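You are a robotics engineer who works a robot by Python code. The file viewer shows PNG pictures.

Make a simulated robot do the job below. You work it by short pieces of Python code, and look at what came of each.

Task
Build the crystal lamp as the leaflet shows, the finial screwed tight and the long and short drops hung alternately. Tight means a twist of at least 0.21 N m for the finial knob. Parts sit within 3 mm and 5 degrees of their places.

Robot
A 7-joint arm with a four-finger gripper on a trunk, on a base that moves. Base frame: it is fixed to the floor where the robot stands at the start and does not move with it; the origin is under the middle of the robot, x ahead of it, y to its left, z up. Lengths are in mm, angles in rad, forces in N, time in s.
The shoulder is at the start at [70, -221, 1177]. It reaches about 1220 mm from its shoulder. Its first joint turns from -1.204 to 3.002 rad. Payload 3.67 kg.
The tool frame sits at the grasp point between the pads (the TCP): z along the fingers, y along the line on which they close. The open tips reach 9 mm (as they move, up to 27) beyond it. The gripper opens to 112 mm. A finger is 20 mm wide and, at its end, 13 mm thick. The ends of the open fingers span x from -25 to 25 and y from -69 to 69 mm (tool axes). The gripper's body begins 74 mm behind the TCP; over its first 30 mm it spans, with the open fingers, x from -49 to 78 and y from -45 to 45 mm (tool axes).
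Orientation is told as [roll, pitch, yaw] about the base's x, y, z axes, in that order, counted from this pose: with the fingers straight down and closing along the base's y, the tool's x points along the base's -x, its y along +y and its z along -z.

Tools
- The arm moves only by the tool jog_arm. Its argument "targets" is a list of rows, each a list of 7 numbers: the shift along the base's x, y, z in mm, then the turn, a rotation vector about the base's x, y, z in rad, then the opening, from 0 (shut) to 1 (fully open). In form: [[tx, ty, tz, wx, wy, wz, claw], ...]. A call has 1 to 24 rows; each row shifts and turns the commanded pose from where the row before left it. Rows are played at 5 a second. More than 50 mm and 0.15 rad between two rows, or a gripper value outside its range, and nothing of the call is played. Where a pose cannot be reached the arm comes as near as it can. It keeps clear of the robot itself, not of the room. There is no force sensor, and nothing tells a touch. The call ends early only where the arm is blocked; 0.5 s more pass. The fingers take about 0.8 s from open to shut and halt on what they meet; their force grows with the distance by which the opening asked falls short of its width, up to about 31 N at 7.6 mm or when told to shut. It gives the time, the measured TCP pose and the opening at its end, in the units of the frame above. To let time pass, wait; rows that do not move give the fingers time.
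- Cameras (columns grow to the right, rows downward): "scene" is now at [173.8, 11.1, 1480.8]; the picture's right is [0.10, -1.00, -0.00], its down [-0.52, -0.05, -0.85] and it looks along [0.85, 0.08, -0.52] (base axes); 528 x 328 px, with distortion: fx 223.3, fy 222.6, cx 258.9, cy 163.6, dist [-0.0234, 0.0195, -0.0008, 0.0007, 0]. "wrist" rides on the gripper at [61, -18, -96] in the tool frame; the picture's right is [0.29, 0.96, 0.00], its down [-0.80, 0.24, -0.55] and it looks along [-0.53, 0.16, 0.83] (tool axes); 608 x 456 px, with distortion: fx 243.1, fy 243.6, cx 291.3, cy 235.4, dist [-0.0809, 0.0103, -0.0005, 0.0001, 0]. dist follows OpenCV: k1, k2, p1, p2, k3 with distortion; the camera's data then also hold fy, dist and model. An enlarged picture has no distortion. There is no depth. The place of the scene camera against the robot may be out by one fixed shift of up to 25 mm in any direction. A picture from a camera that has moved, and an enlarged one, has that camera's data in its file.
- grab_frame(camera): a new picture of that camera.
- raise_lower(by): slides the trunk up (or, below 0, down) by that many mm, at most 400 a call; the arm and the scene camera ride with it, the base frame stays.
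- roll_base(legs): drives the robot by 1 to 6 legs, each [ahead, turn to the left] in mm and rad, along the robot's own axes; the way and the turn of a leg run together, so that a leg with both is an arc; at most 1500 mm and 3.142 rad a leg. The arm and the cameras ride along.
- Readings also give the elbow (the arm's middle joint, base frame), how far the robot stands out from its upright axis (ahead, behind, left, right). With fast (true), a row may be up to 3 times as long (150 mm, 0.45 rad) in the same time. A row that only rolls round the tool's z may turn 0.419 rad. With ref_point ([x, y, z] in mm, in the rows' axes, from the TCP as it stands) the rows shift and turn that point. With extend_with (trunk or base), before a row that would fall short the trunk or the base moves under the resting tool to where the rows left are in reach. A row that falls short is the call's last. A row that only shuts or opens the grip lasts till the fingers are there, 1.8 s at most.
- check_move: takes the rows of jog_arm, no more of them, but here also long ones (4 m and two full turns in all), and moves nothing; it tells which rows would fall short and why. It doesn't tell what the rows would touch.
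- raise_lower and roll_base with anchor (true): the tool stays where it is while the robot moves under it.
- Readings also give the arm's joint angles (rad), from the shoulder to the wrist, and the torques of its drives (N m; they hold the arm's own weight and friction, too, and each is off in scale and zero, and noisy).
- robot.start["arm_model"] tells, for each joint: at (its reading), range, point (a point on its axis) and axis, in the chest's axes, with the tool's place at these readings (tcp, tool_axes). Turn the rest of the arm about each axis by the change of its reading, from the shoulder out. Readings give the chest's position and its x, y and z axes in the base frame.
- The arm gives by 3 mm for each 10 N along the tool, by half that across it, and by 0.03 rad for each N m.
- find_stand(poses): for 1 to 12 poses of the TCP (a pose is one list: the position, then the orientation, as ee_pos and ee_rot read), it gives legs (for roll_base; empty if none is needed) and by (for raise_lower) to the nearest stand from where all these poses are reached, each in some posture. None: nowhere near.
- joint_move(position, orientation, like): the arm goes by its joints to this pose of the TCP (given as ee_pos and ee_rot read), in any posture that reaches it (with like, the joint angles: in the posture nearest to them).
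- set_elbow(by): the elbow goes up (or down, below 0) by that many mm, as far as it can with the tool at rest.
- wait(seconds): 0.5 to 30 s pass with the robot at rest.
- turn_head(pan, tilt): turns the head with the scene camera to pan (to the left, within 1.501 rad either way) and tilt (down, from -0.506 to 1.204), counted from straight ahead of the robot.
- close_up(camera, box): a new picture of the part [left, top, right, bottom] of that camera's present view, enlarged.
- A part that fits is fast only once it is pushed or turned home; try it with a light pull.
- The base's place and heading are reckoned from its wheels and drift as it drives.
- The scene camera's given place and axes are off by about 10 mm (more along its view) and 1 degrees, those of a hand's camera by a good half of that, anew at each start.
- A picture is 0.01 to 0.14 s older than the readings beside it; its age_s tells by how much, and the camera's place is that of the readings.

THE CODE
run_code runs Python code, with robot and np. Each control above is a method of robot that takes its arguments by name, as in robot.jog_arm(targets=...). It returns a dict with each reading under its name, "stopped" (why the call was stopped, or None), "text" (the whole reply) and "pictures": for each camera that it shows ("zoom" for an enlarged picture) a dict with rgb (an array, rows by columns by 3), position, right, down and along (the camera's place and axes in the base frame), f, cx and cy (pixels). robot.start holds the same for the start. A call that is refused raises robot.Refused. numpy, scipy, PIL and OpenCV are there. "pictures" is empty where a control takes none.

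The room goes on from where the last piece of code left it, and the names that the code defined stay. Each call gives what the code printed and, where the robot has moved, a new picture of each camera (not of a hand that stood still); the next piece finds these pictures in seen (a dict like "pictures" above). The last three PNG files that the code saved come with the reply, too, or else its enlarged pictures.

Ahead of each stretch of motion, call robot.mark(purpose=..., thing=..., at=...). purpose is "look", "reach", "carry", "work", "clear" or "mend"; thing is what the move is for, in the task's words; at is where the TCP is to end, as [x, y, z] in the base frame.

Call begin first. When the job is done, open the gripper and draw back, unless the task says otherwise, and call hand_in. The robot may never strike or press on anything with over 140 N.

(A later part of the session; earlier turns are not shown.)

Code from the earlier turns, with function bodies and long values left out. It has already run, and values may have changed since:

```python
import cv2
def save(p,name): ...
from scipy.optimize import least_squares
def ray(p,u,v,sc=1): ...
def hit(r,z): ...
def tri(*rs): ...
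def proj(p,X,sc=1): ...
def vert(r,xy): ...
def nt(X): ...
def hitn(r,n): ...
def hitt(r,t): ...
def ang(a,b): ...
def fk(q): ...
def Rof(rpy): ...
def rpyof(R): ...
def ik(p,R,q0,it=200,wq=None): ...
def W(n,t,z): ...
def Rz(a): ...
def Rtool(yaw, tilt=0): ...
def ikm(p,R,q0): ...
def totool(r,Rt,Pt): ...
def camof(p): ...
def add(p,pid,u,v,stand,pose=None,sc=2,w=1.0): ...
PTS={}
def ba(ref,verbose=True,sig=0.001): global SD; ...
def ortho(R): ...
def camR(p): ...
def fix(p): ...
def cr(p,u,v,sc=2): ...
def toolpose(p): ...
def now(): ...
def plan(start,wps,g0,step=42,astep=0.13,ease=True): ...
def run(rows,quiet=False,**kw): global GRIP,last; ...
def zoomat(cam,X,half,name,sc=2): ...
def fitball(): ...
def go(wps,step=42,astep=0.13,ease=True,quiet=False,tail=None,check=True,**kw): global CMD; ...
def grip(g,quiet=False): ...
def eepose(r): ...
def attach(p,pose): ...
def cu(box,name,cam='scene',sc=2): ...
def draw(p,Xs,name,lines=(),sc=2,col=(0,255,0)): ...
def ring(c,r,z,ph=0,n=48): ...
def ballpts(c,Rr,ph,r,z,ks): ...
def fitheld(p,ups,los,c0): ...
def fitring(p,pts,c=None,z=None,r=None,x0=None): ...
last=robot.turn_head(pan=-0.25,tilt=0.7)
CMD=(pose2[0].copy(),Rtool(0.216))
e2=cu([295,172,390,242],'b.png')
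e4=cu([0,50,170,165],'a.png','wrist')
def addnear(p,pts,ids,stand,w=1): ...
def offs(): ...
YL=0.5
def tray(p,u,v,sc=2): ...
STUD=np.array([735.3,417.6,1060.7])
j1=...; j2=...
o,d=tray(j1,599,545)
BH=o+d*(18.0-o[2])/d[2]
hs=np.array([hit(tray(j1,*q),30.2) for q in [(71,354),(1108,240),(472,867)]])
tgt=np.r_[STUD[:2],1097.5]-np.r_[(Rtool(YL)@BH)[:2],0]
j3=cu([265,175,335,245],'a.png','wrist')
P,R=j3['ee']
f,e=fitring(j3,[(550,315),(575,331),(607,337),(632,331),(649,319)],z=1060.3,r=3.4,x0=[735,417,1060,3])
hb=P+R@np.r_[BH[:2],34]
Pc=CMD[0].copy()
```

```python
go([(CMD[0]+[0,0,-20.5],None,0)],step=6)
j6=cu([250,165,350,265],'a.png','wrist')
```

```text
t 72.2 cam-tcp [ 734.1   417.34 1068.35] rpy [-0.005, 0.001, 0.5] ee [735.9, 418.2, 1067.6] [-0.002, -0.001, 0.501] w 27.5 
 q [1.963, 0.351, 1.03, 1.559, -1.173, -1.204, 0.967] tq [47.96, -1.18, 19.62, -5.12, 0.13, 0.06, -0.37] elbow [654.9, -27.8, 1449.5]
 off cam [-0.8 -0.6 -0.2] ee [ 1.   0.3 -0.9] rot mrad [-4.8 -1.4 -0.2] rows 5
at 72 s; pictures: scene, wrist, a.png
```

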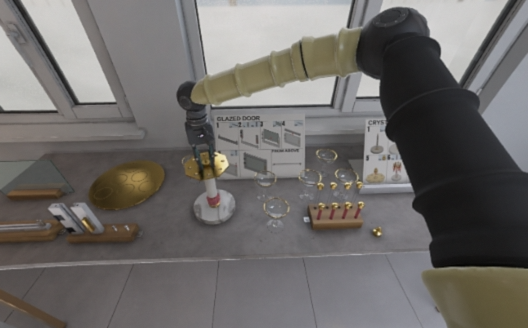

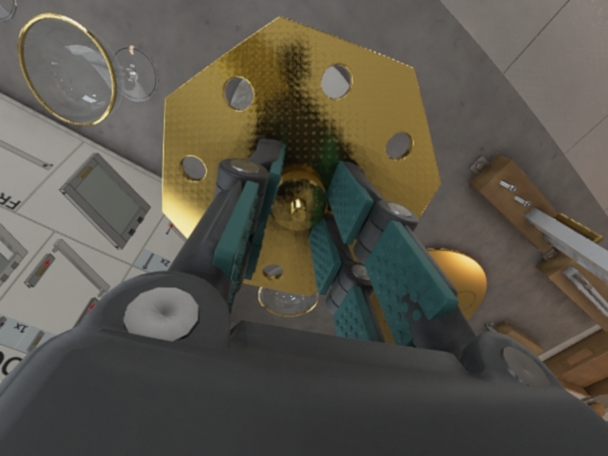

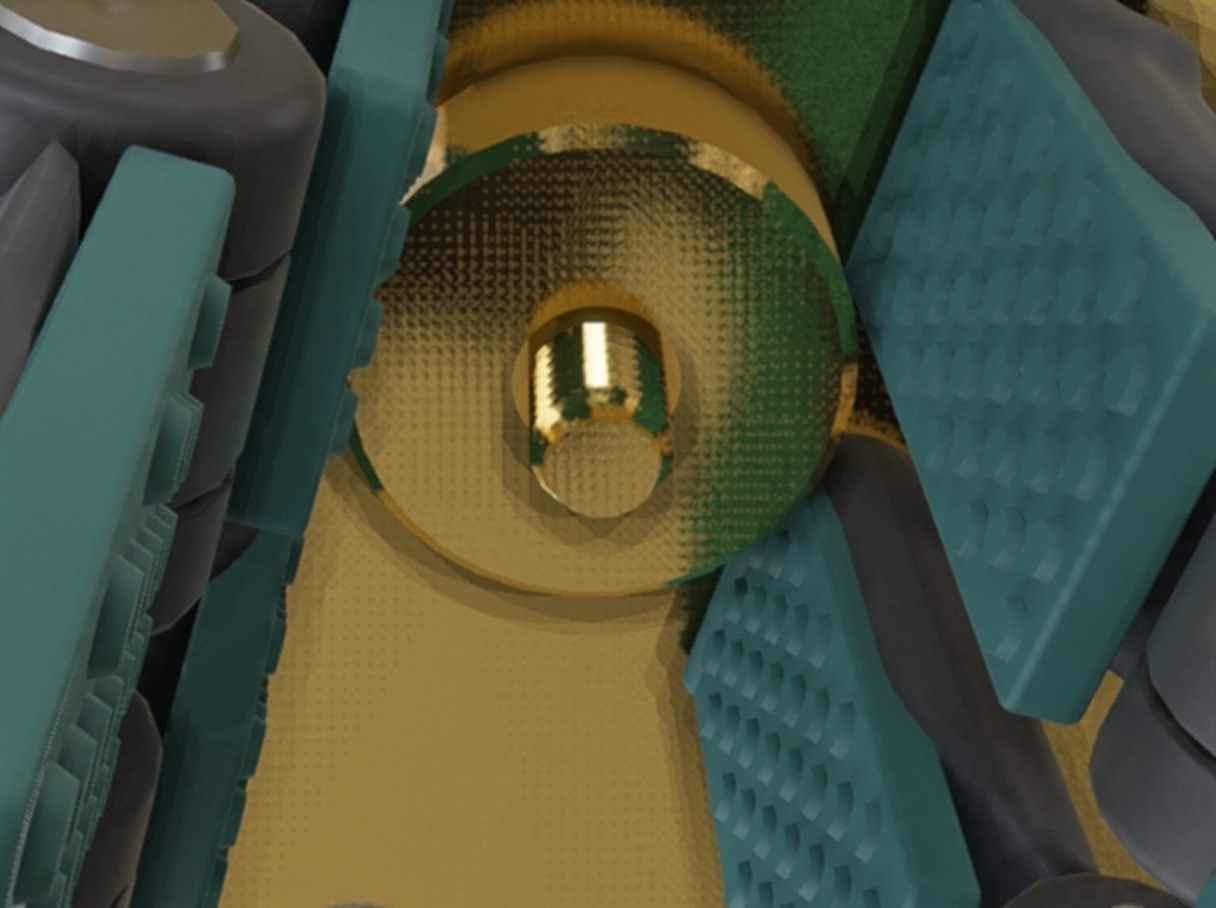

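```python
robot.mark(purpose='clear',thing='brass plate',at=[735,418,1105])
grip(0.40)
k1=cu([250,165,350,265],'a.png','wrist')
go([(np.array([735.5,418,1105.]),None,0.42)],step=25)
k2=cu([190,40,410,280],'b.png','wrist')
k3=zoomat('scene',STUD-[0,0,70],45,'c.png')
```

```text
t 72.8 cam-tcp [ 734.76  416.9  1068.54] rpy [-0.004, -0.002, 0.501] ee [734.2, 418.3, 1068.9] [-0.002, -0.001, 0.501] w 44.6 
 q [1.963, 0.351, 1.03, 1.56, -1.171, -1.204, 0.967] tq [46.13, -0.85, 18.03, -4.98, 0.28, 0.1, -0.21] elbow [652.7, -30.4, 1451.1]
t 74.0 cam-tcp [ 735.01  416.6  1104.52] rpy [-0.001, -0.001, 0.499] ee [733.6, 417.6, 1104.2] [-0.001, -0.003, 0.501] w 47.1 
 q [2.002, 0.358, 1.047, 1.557, -1.141, -1.243, 0.955] tq [46.07, -1.99, 17.82, -4.81, 0.24, -0.03, -0.42] elbow [649.2, -35.0, 1464.2]
 off cam [-0.5 -1.4 -0.5] ee [-1.9 -0.4 -0.8] rot mrad [-0.5 -0.9 -1.4] rows 2
at 74 s; pictures: scene, wrist, a.png, b.png, c.png
```

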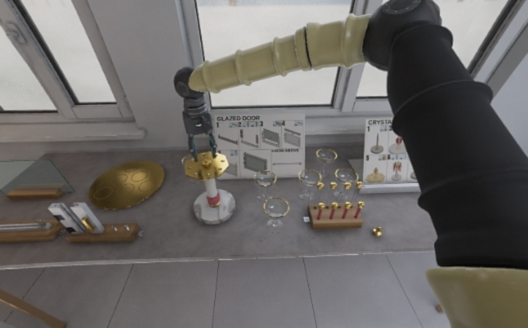

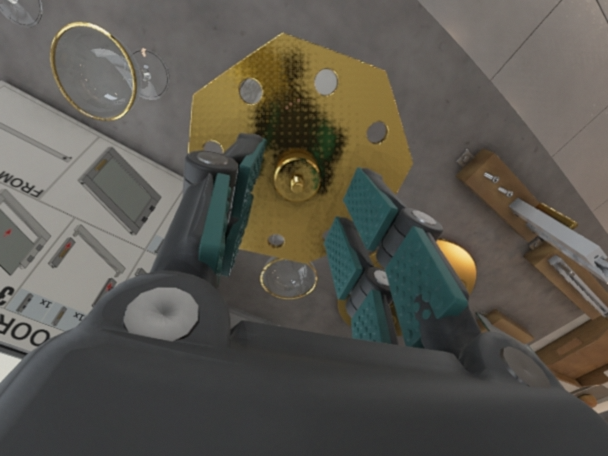

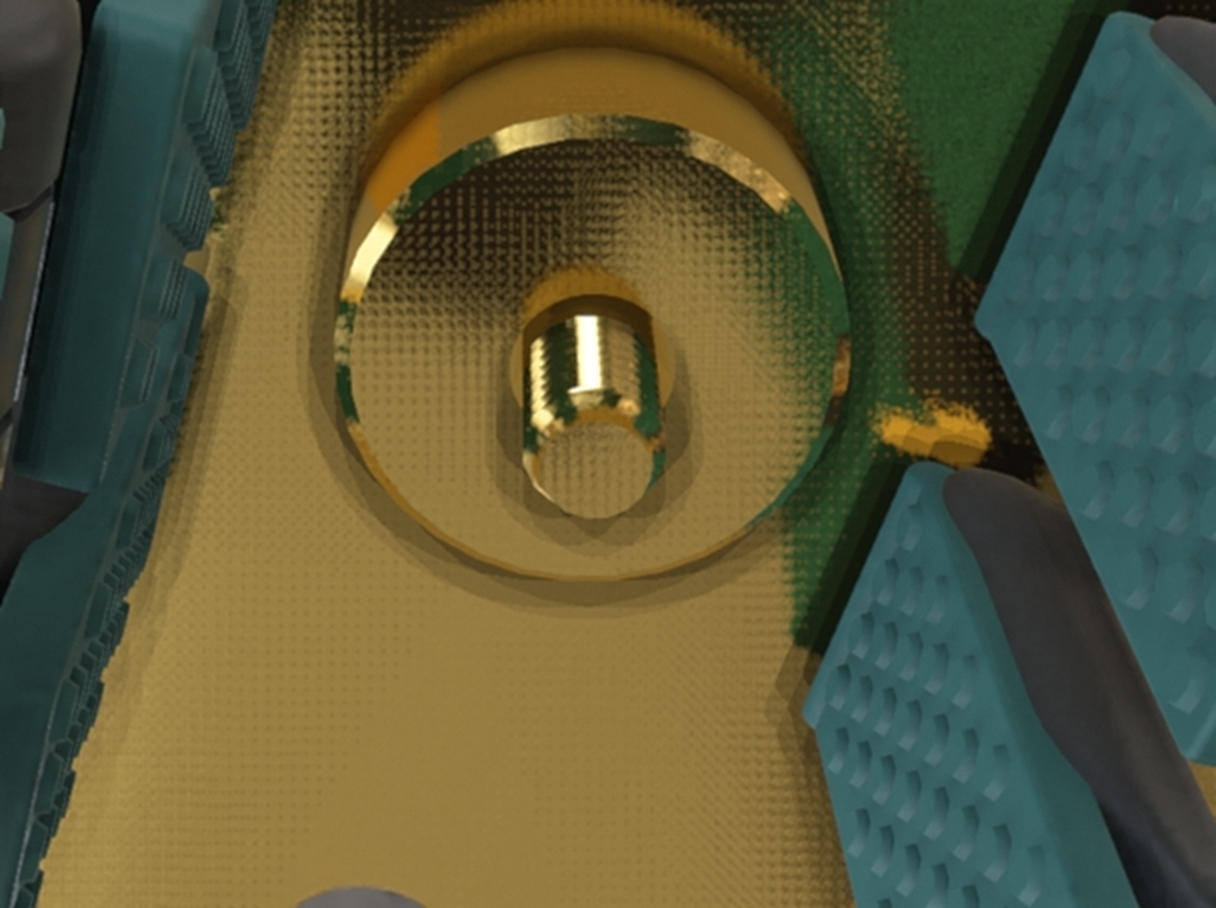

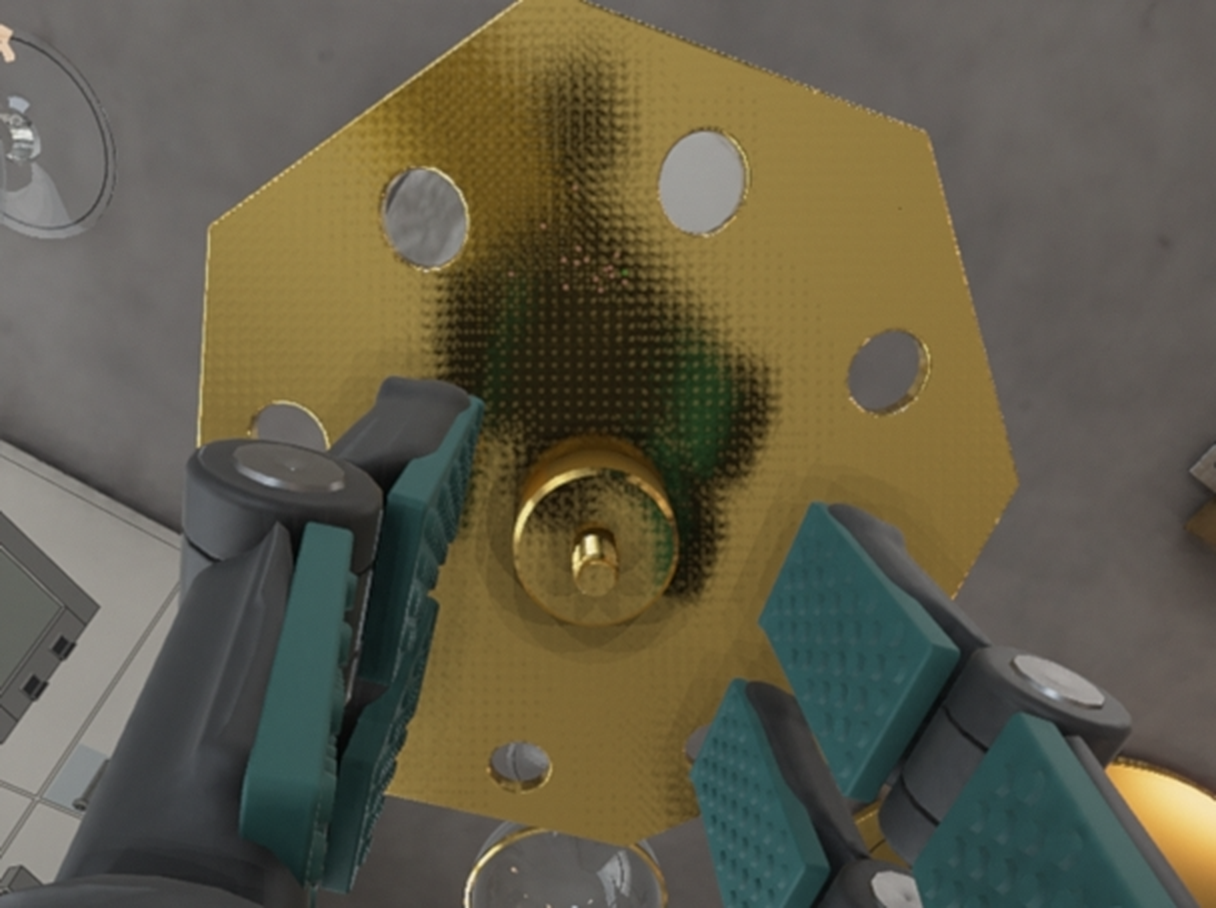

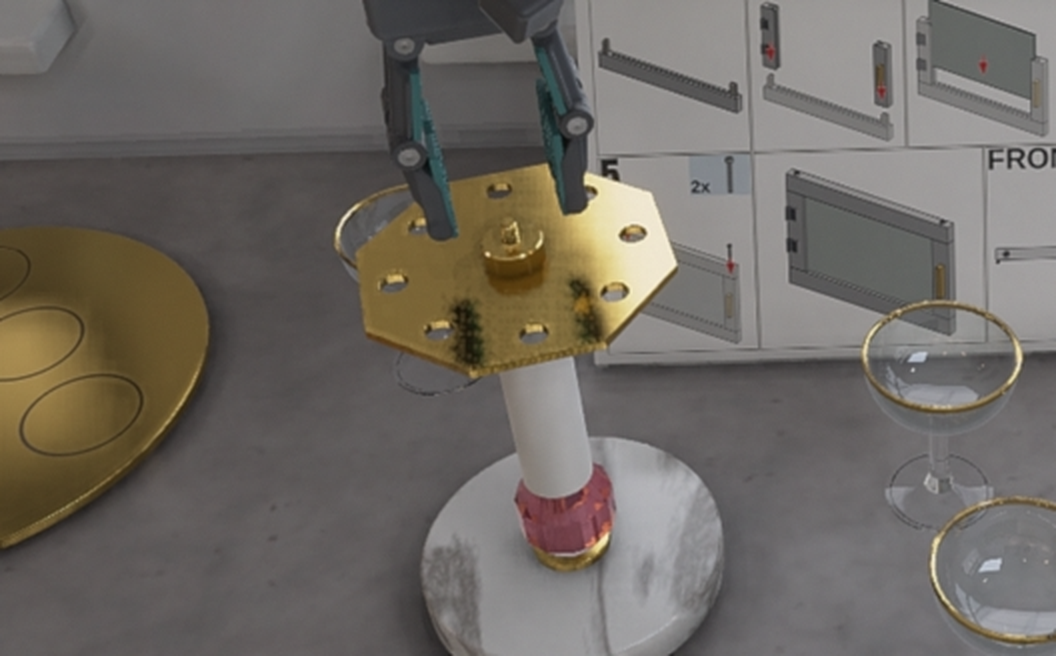

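```python
def platefit(p,pts,x0=(735.3,417.6,1037.,0.5)):
    f=fix(p);pts=np.array(pts,float)
    def model(x): a=x[3]+np.arange(8)*np.pi/4;return np.c_[x[0]+58.3*np.cos(a),x[1]+58.3*np.sin(a),np.full(8,x[2])]
    idx=[np.argmin(np.linalg.norm(proj(f,model(x0),2)-q,axis=1)) for q in pts]
    s=least_squares(lambda x:(proj(f,model(x)[idx],2)-pts).ravel(),x0);return s.x,np.abs(s.fun).mean()
pf,e=platefit(k2,[(424,217),(704,182),(890,371),(519,766)]);print(pf,e)
add(k1,'stud',596,470,2);add(k2,'stud',594,577,2);add(j6,'stud',602,468,2,w=.5)
print(hit(cr(k2,594,577),pf[2]+23.5),hit(cr(k2,594,577),1060.7),hit(cr(k1,596,470),1060.7))
print('boss',fitring(k2,[(513,545),(540,487),(596,467),(654,490),(679,547),(654,604),(596,626),(538,602)],z=pf[2]+11.5,x0=[735,417,1048,14]))
print('boss k1',fitring(k1,[(335,350),(410,185),(595,114),(780,187),(851,350),(775,515),(595,582),(405,510)],r=14.8,x0=[735,417,1048,14]))
# rack
for nm,q in [('R0',(649,425)),('R1',(533,429)),('R2',(417,433)),('R3',(301,437)),('L0',(606,326)),('L1',(494,328)),('L2',(381,332)),('L3',(270,335))]: print(nm,hit(cr(e2,*q),837.6))
print('cap',tri(cr(e2,700,305),cr(e4,1000,720)))
h=hit(cr(e2,649,425),837.6);print(vert(cr(e2,703,290),h[:2]));h=hit(cr(e2,381,332),837.6);print(vert(cr(e2,442,110),h[:2]))
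print(PTS['fintip'])
```

```text
[ 734.25  418.52 1036.87    0.5 ] 0.5674361930397396
[ 735.02  418.24 1060.37] [ 734.93  418.13 1060.7 ] [ 735.65  419.01 1060.7 ]
boss (array([ 734.43,  418.62, 1048.37,   15.05]), np.float64(0.1314826565752596))
boss k1 (array([ 734.8 ,  418.33, 1050.14,   14.8 ]), np.float64(0.06801743487187495))
R0 [ 753.35 -141.71  837.6 ]
R1 [743.22 -94.72 837.6 ]
R2 [733.13 -47.86 837.6 ]
R3 [723.06  -1.12 837.6 ]
L0 [ 804.06 -131.56  837.6 ]
L1 [794.81 -84.17 837.6 ]
L2 [784.38 -36.35 837.6 ]
L3 [774.67  10.48 837.6 ]
cap (array([ 753.1 , -141.21,  912.98]), [0.0, 0.0])
[ 753.97 -140.35  920.6 ]
[784.66 -35.27 970.34]
[ 719.75 -221.98  837.83]
at 74 s; pictures: none, as the robot has not moved
```

```python
FI=PTS['fintip'].copy()
robot.mark(purpose='reach',thing='finial knob',at=[FI[0],FI[1],829.])
go([(np.array([715,250,1125.]),Rtool(1.0),0.42),(np.array([695,-130,1045.]),Rtool(2.2),0.4),(np.array([715,-220,950.]),Rtool(2.6),0.38),(np.r_[FI[:2],885],Rtool(2.6),0.38)],step=46)
print(last['chest position'])
m1=cu([250,115,350,215],'a.png','wrist')
m2=zoomat('scene',FI+[20,30,40],35,'b.png')
```

```text
t 78.8 cam-tcp [ 717.64 -223.55  884.77] rpy [-0.002, 0.002, 2.593] ee [718.4, -223.3, 883.1] [-0.001, 0.0, 2.593] w 42.2 
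 q [2.082, 1.607, 0.714, 2.026, -1.749, -1.269, -1.703] tq [14.3, -21.5, 18.74, 4.35, 0.27, 0.1, -0.28] elbow [400.7, -556.4, 1250.5]
 off cam [-2.1 -1.6 -0.2] ee [-1.4 -1.3 -1.9] rot mrad [ 0.7 -2.3 -7.1] rows 19
[10.3, 79.4, 1276.4]
at 79 s; pictures: scene, wrist, a.png, b.png
```

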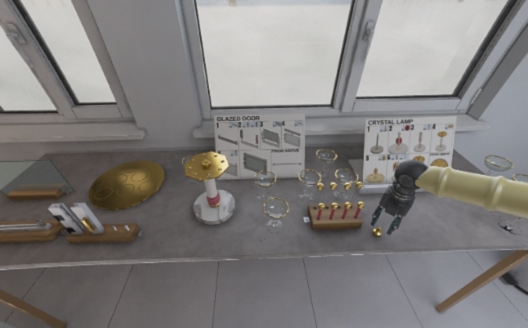

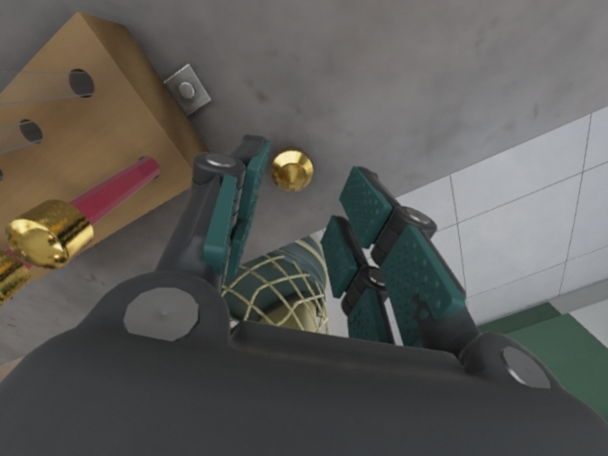

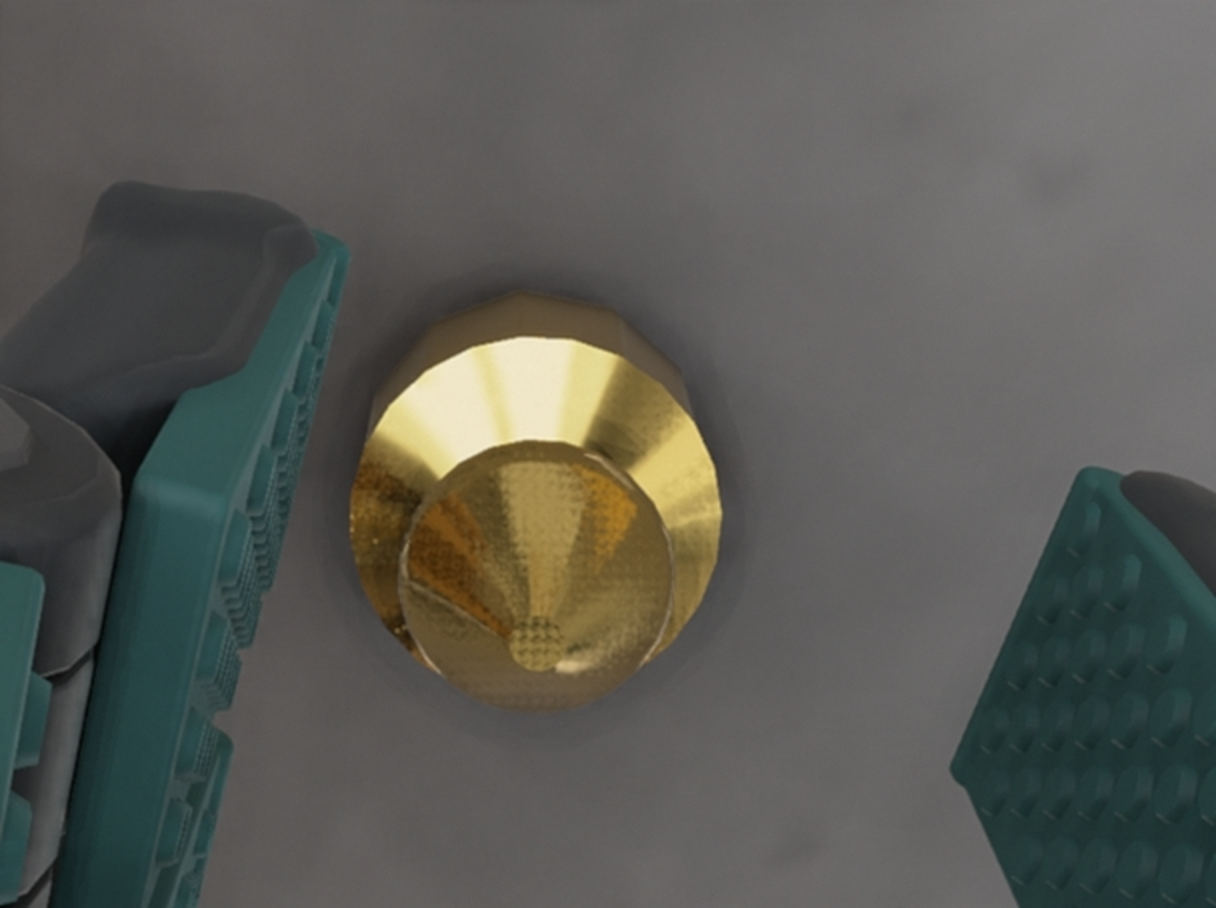

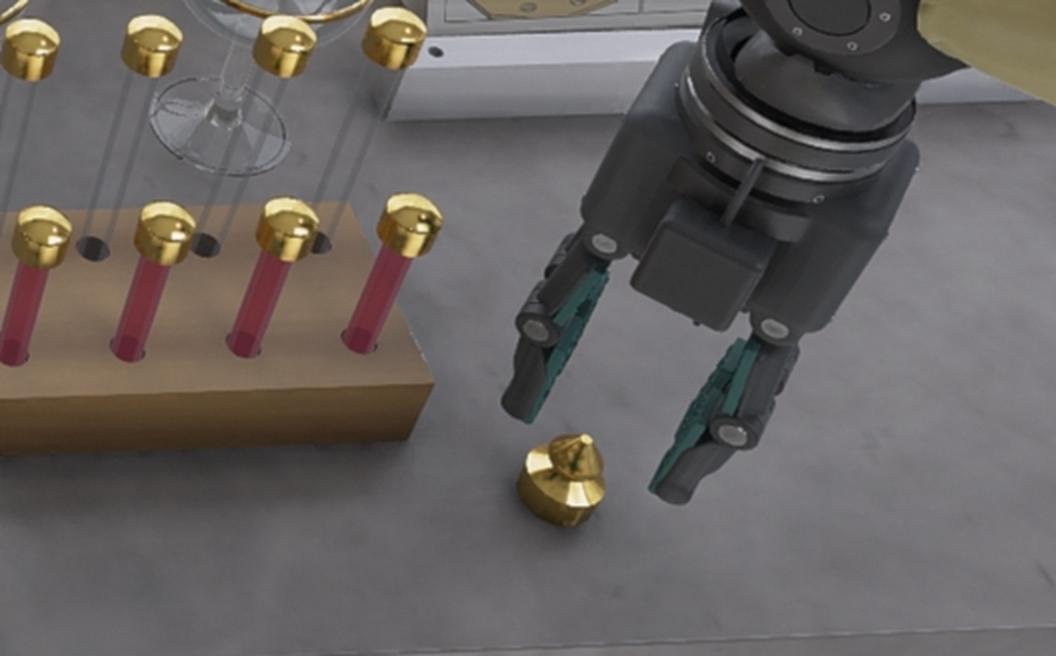

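```python
m3=cu([0,0,230,300],'a.png','wrist')
add(m1,'fintip',537,643,2);add(m2,'fintip',585,439,2);add(m2,'rackFRt',434,382,2)
ba(2);print(PTS['fintip'],SD['fintip'],PTS['stud'],SD['stud'],hit(cr(m1,537,643),PTS['fintip'][2]))
c=hit(cr(m1,537,643),PTS['fintip'][2])
print('shoulder',fitring(m1,[(349,520),(375,428),(450,358),(537,336),(625,358),(697,428),(722,520),(697,610),(375,610)],c=c,x0=[719,-222,815,14]))
print('foot',fitring(m1,[(432,325),(522,291),(613,309),(680,369),(378,395)],c=c,z=799.5,x0=[719,-222,800,14]))
print('knob',fitring(m1,[(398,575),(438,480),(537,439),(636,480),(677,575),(636,672),(537,712),(438,672)],c=c,x0=[719,-222,825,10]))
```

```text
cal [[-5.2, 6.1, 5.1], [3.1, 1.2, 9.0], [-5.3, 4.9, 8.2], [11.3, 3.5, 12.4], [-0.2, -2.6, -11.6]]
sd [[0.3, 0.2, 0.3], [1.2, 1.1, 0.5], [2.6, 5.9, 4.1], [2.0, 1.8, 0.9], [1.4, 2.6, 6.5]]
stands {0: array([-1.93,  0.64, -0.96]), 1: array([ 0.61, -1.9 , -5.46])}
rms 0.59 [('LFAb', 'scene', 2, np.float64(2.4)), ('Lbl', 'scene', 1, np.float64(2.1)), ('LFAt', 'scene', 0, np.float64(1.8)), (('tool', -25, -56, 9), 'scene', 0, np.float64(1.5)), ('Lar3', 'scene', 0, np.float64(1.4)), (('tool', 5, -56, 9), 'scene', 0, np.float64(1.4))]
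[ 719.39 -220.72  838.07] [0.38 0.49 0.59] [ 735.03  417.79 1061.52] [0.61 0.69 1.39] [ 719.19 -220.11  838.07]
shoulder (array([ 719.19, -220.11,  814.27,   14.49]), np.float64(0.12278362789907188))
foot (array([ 719.19, -220.11,  799.5 ,   14.32]), np.float64(0.14415592629190072))
knob (array([ 719.19, -220.11,  825.98,   10.3 ]), np.float64(0.1038684167699464))
at 79 s; pictures: a.png
```

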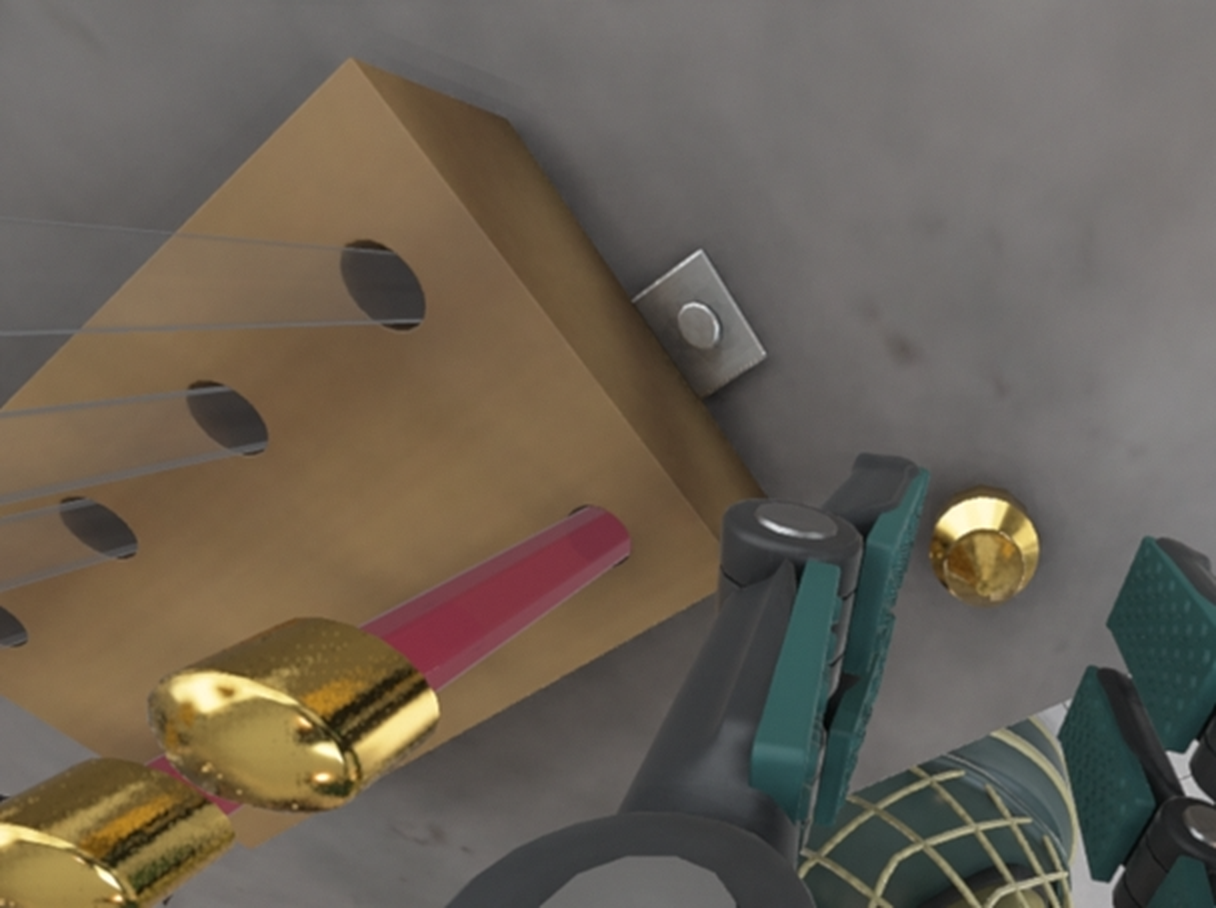

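```python
FI=np.array([719.2,-220.3,838.07])
tgt=np.r_[FI[:2],829.0]
go([(tgt-np.array([-0.7,-0.5,0]),None,0.36)],step=20)
m4=cu([250,160,350,260],'a.png','wrist')
print(np.array(last['ee_pos'])-tgt)
```

```text
t 80.0 cam-tcp [ 718.32 -219.92  829.98] rpy [0.001, 0.001, 2.593] ee [719.0, -221.0, 828.5] [0.002, -0.001, 2.592] w 40.7 
 q [2.014, 1.531, 0.637, 1.981, -1.765, -1.119, -1.669] tq [16.56, -17.95, 18.74, 4.77, 0.24, -0.09, -0.4] elbow [431.9, -541.2, 1266.2]
 off cam [-1.6 -0.1  1. ] ee [-0.9 -1.2 -0.5] rot mrad [-1.1 -0.1 -7.2] rows 4
[-0.2 -0.7 -0.5]
at 80 s; pictures: scene, wrist, a.png
```

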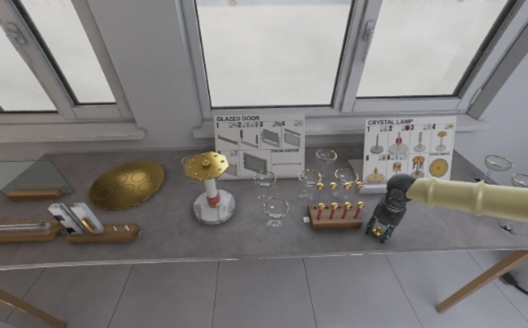

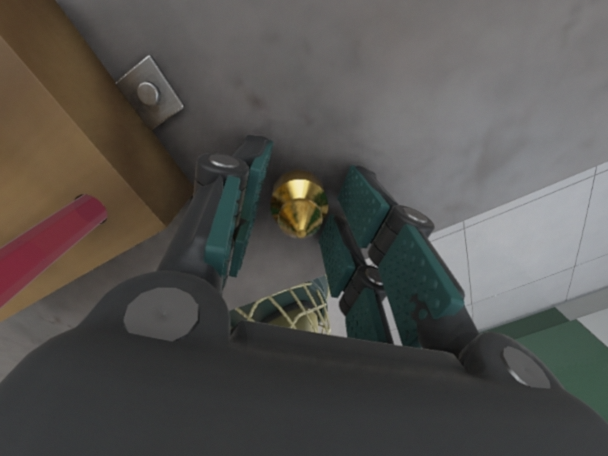

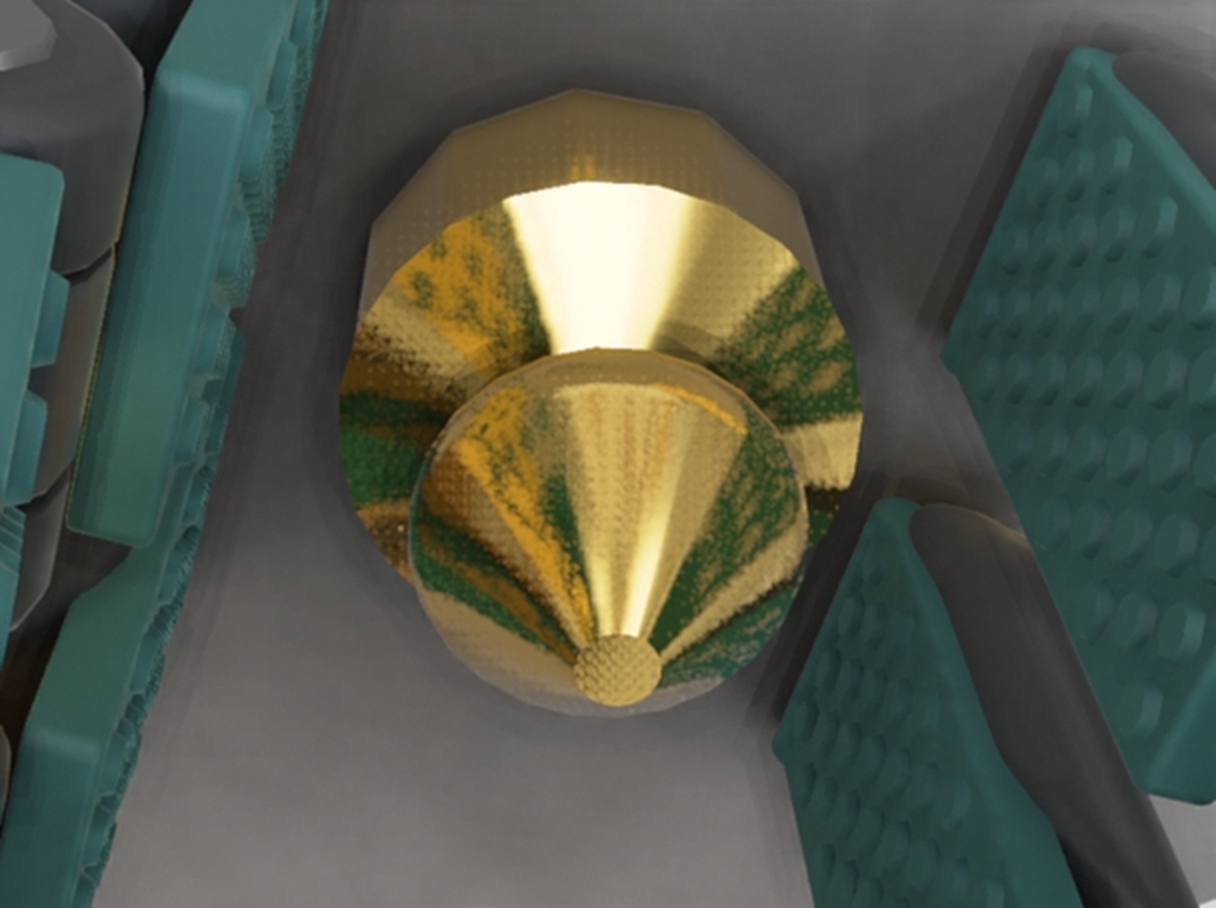

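```python
def finfit(p,tip,sh,ft):
    rt=tray(p,*tip);rs=[tray(p,*q) for q in sh];rf=[tray(p,*q) for q in ft]
    def res(x):
        return np.r_[2*(hit(rt,x[2]-38.6)[:2]-x[:2]),[np.linalg.norm(hit(q,x[2]-14.8)[:2]-x[:2])-14.45 for q in rs],[np.linalg.norm(hit(q,x[2])[:2]-x[:2])-14.4 for q in rf]]
    s=least_squares(res,[0,0,29]);return s.x,np.abs(s.fun).mean()
ff,e=finfit(m4,(618,670),[(338,420),(360,315),(470,213),(600,181),(730,213),(830,310),(864,420),(358,512)],[(372,226),(452,131),(578,88),(702,111),(796,193)]);print(ff,e)
if np.abs(ff[:2]).max()<1.6:
    grip(0.0)
    m5=cu([250,160,350,260],'a.png','wrist')
```

```text
[ 0.95 -0.44 27.73] 0.09055856167317784
t 80.6 cam-tcp [ 717.31 -219.1   831.03] rpy [-0.001, -0.001, 2.594] ee [717.4, -220.4, 829.5] [0.0, -0.001, 2.592] w 26.8 
 q [2.014, 1.532, 0.637, 1.984, -1.766, -1.119, -1.669] tq [15.7, -18.53, 18.71, 4.5, 0.55, -0.12, -0.35] elbow [430.5, -540.9, 1267.1]
at 81 s; pictures: scene, wrist, a.png
```

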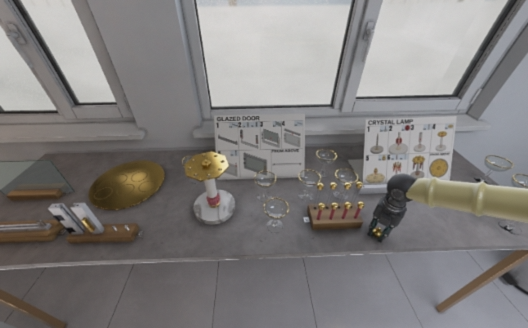

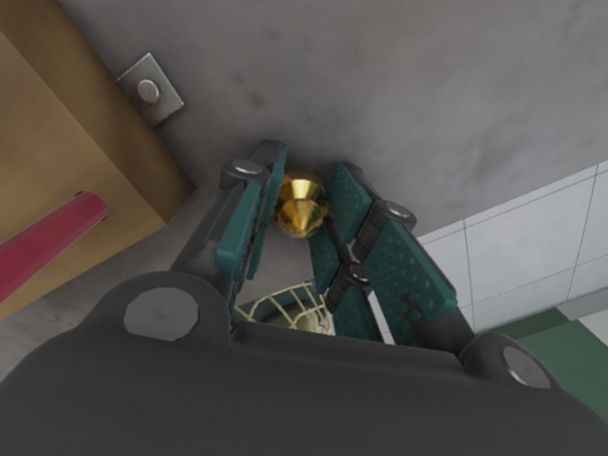

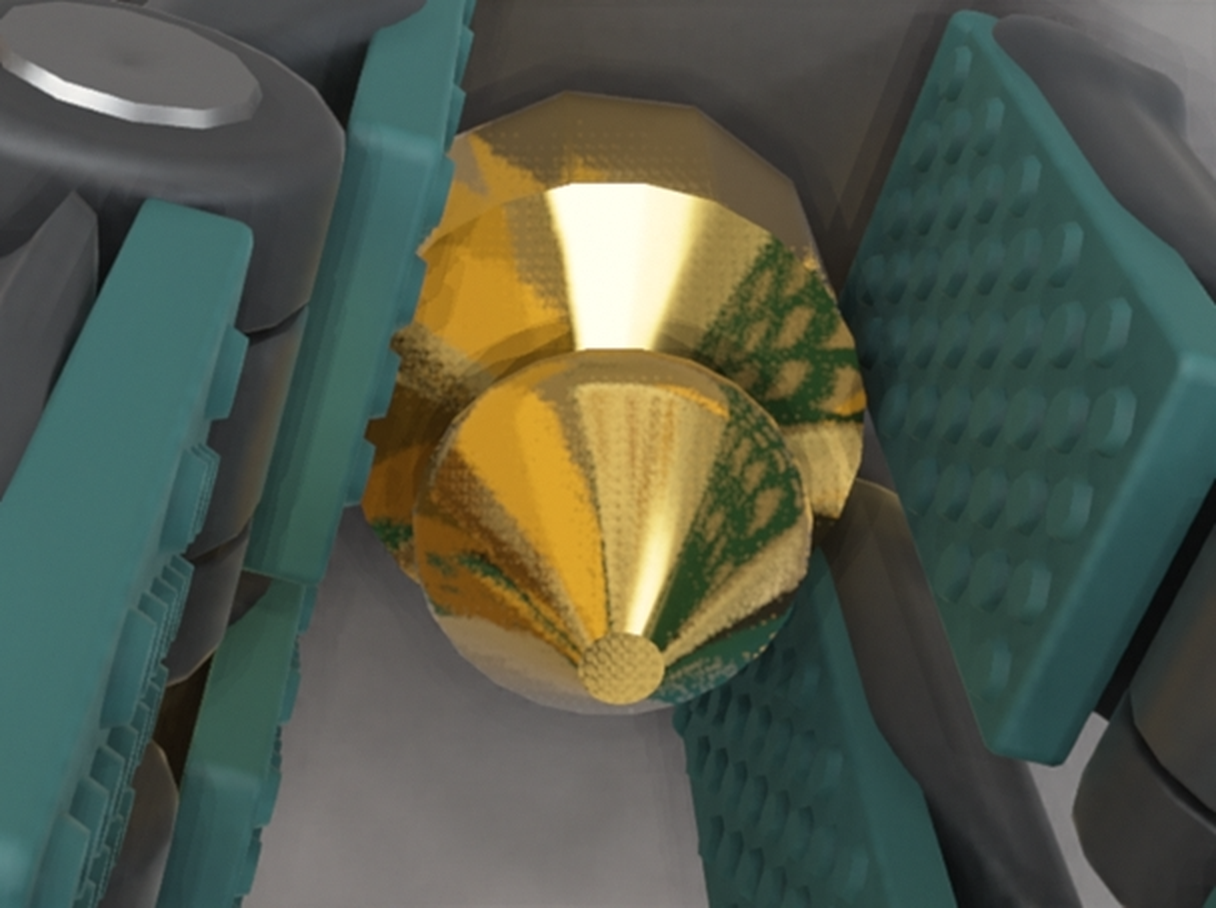

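```python
STUD=np.array([735.1,418.0,1061.0]);FT=np.array([0.7,-0.3,28.5])
Y0=4.2
robot.mark(purpose='carry',thing='finial knob',at=[735.1,418,1088.])
Pc=CMD[0].copy()
tgt=np.r_[STUD[:2]-(Rtool(Y0)@FT)[:2],1103.]
go([(Pc+[-3,-3,70],None,0),(np.array([700,-170,1030.]),Rtool(2.85),0),(np.array([715,230,1125.]),Rtool(3.9),0),(tgt,Rtool(Y0),0)],step=46)
print(last['chest position'])
n1=cu([170,30,430,300],'a.png','wrist')
n2=zoomat('scene',STUD,22,'b.png')
```

```text
t 85.7 cam-tcp [ 731.91  415.38 1105.19] rpy [0.001, 0.002, -2.084] ee [734.1, 416.1, 1103.0] [0.002, 0.001, -2.083] w 26.8 
 q [1.906, 0.401, 1.189, 1.562, -1.255, -1.339, -2.7] tq [47.83, -1.71, 19.62, -3.23, 0.46, -0.01, -0.25] elbow [662.3, -47.9, 1423.4]
 off cam [-3.1 -1.9  2.2] ee [-0.9 -1.1  0. ] rot mrad [ 1.4 -1.9 -0.5] rows 20
[11.1, 79.9, 1275.5]
at 86 s; pictures: scene, wrist, a.png, b.png
```

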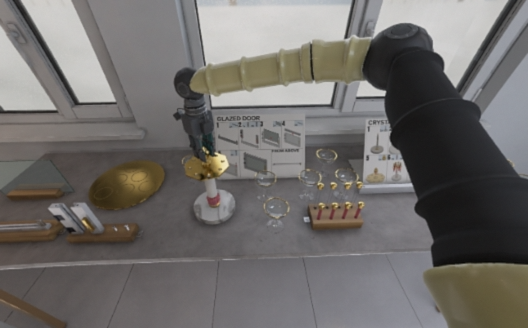

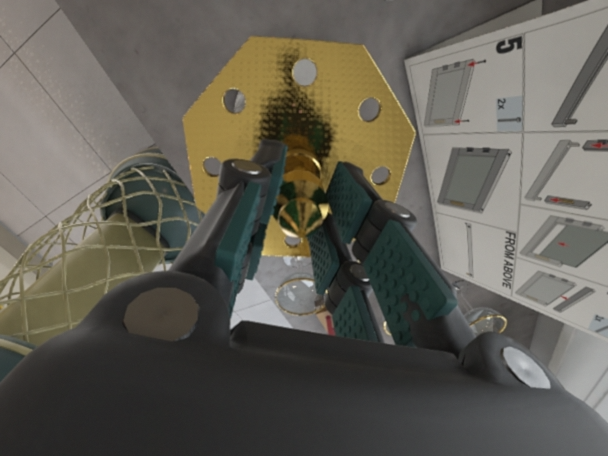

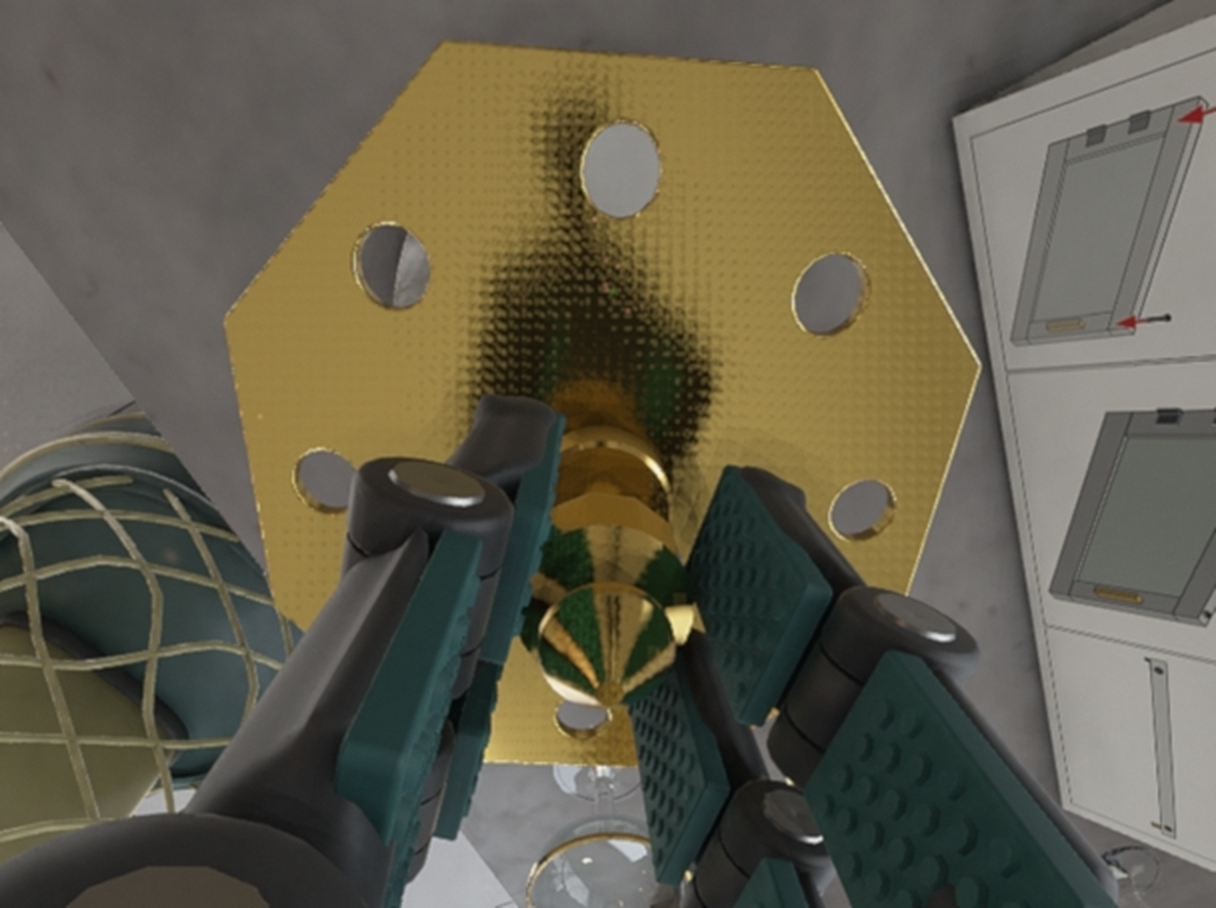

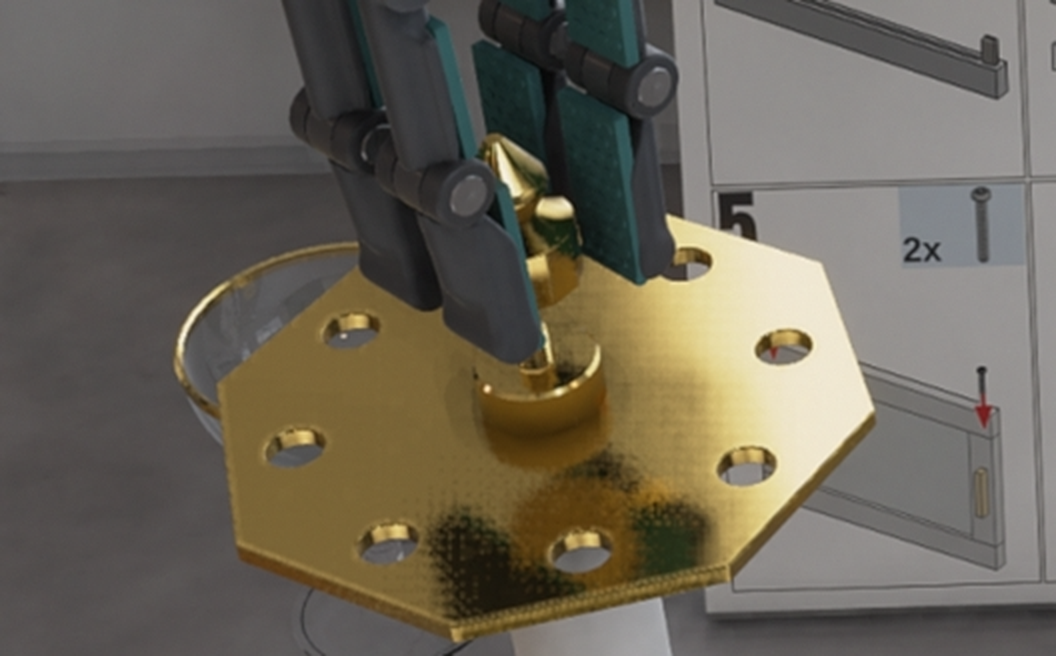

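```python
pf1_,e=platefit(n1,[(391,265),(621,168),(831,293),(863,510)]);print(pf1_,e)
cs=np.array([hit(cr(n1,*q),pf1_[2]) for q in [(442,42),(817,68),(981,365),(223,322)]]);print(np.linalg.norm(cs[:,:2]-pf1_[:2],axis=1),np.arctan2(cs[:,1]-pf1_[1],cs[:,0]-pf1_[0]))
cs=np.array([hit(cr(k2,*q),pf[2]) for q in [(209,226),(927,129),(1019,484)]]);print(np.linalg.norm(cs[:,:2]-pf[:2],axis=1))
def gold(p):
    a=cv2.GaussianBlur(p['rgb'].astype(np.float32),(0,0),0.7);return (a[...,0]-a[...,2])/(a.sum(2)+30)
from scipy.ndimage import map_coordinates
def plateauto(p,x0,show=None,RC=79.0,span=10):
    """plate pose (x,y,z,angle) from its outline against the grey background"""
    f=fix(p);G=gold(p);H,Wd=G.shape;x=np.array(x0,float)
    def pts(x):
        a=x[3]+np.pi/8+np.arange(9)*np.pi/4;C=np.c_[x[0]+RC*np.cos(a),x[1]+RC*np.sin(a),np.full(9,x[2])]
        t=np.linspace(.08,.92,14)[:,None];return np.concatenate([C[i]*(1-t)+C[i+1]*t for i in range(8)]),np.repeat(np.diff(C,axis=0),14,0)
    for sp in (span*2,span,4):
        X,Tn=pts(x);uv=proj(f,X);tn=proj(f,X+Tn*1e-3)-uv;tn/=np.linalg.norm(tn,axis=1)[:,None];nr=np.c_[tn[:,1],-tn[:,0]]
        nr*=np.sign(((uv-proj(f,x[:3]))*nr).sum(1))[:,None]
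        s=np.arange(-sp,sp+.01,.25);Q=uv[:,None]+s[None,:,None]*nr[:,None]
        V=map_coordinates(G,[Q[...,1],Q[...,0]],order=1,cval=np.nan);D=V[:,:-8]-V[:,8:];ok=~np.isnan(V).any(1);D=np.nan_to_num(D)
        j=D.argmax(1);n=np.arange(len(j));ok&=(D[n,j]>0.08)&(V[n,np.minimum(j+12,len(s)-1)]<0.06)&(V[n,j]>0.12)
        E=uv+s[j+4][:,None]*nr
        if ok.sum()<12: return None,ok.sum(),None
        sol=least_squares(lambda y:np.r_[((proj(f,pts(y)[0])-E)*nr).sum(1)[ok],(y-x0)*[.01,.01,.05,1]],x,loss='cauchy',f_scale=0.7);x=sol.x
    if show: draw(p,[],show,[np.r_[pts(x)[0],pts(x)[0][:1]]]+[ring([x[0]+58.3*np.cos(x[3]+k*np.pi/4),x[1]+58.3*np.sin(x[3]+k*np.pi/4)],6.9,x[2]) for k in range(8)])
    return x,int(ok.sum()),float(np.median(np.abs(sol.fun[:-4])))
RC=np.linalg.norm(cs[:,:2]-pf[:2],axis=1).mean()
print(plateauto(n1,pf1_,'a.png',RC));print(plateauto(k2,pf,None,RC))
P,R=n1['ee'];print('finial',P+R@FT)
n3=cu([250,160,350,260],'b.png','wrist')
```

```text
[ 735.38  417.68 1036.34    0.5 ] 0.20037513671561413
[79.4  79.85 80.02 79.71] [1.68 0.89 0.11 2.47]
[79.99 80.24 80.2 ]
(array([ 735.28,  417.44, 1035.66,    0.5 ]), 51, 0.2231253458010669)
(array([ 734.41,  418.62, 1037.06,    0.5 ]), 48, 0.3051341635251146)
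finial [ 734.24  416.88 1074.5 ]
at 86 s; pictures: a.png, b.png
```

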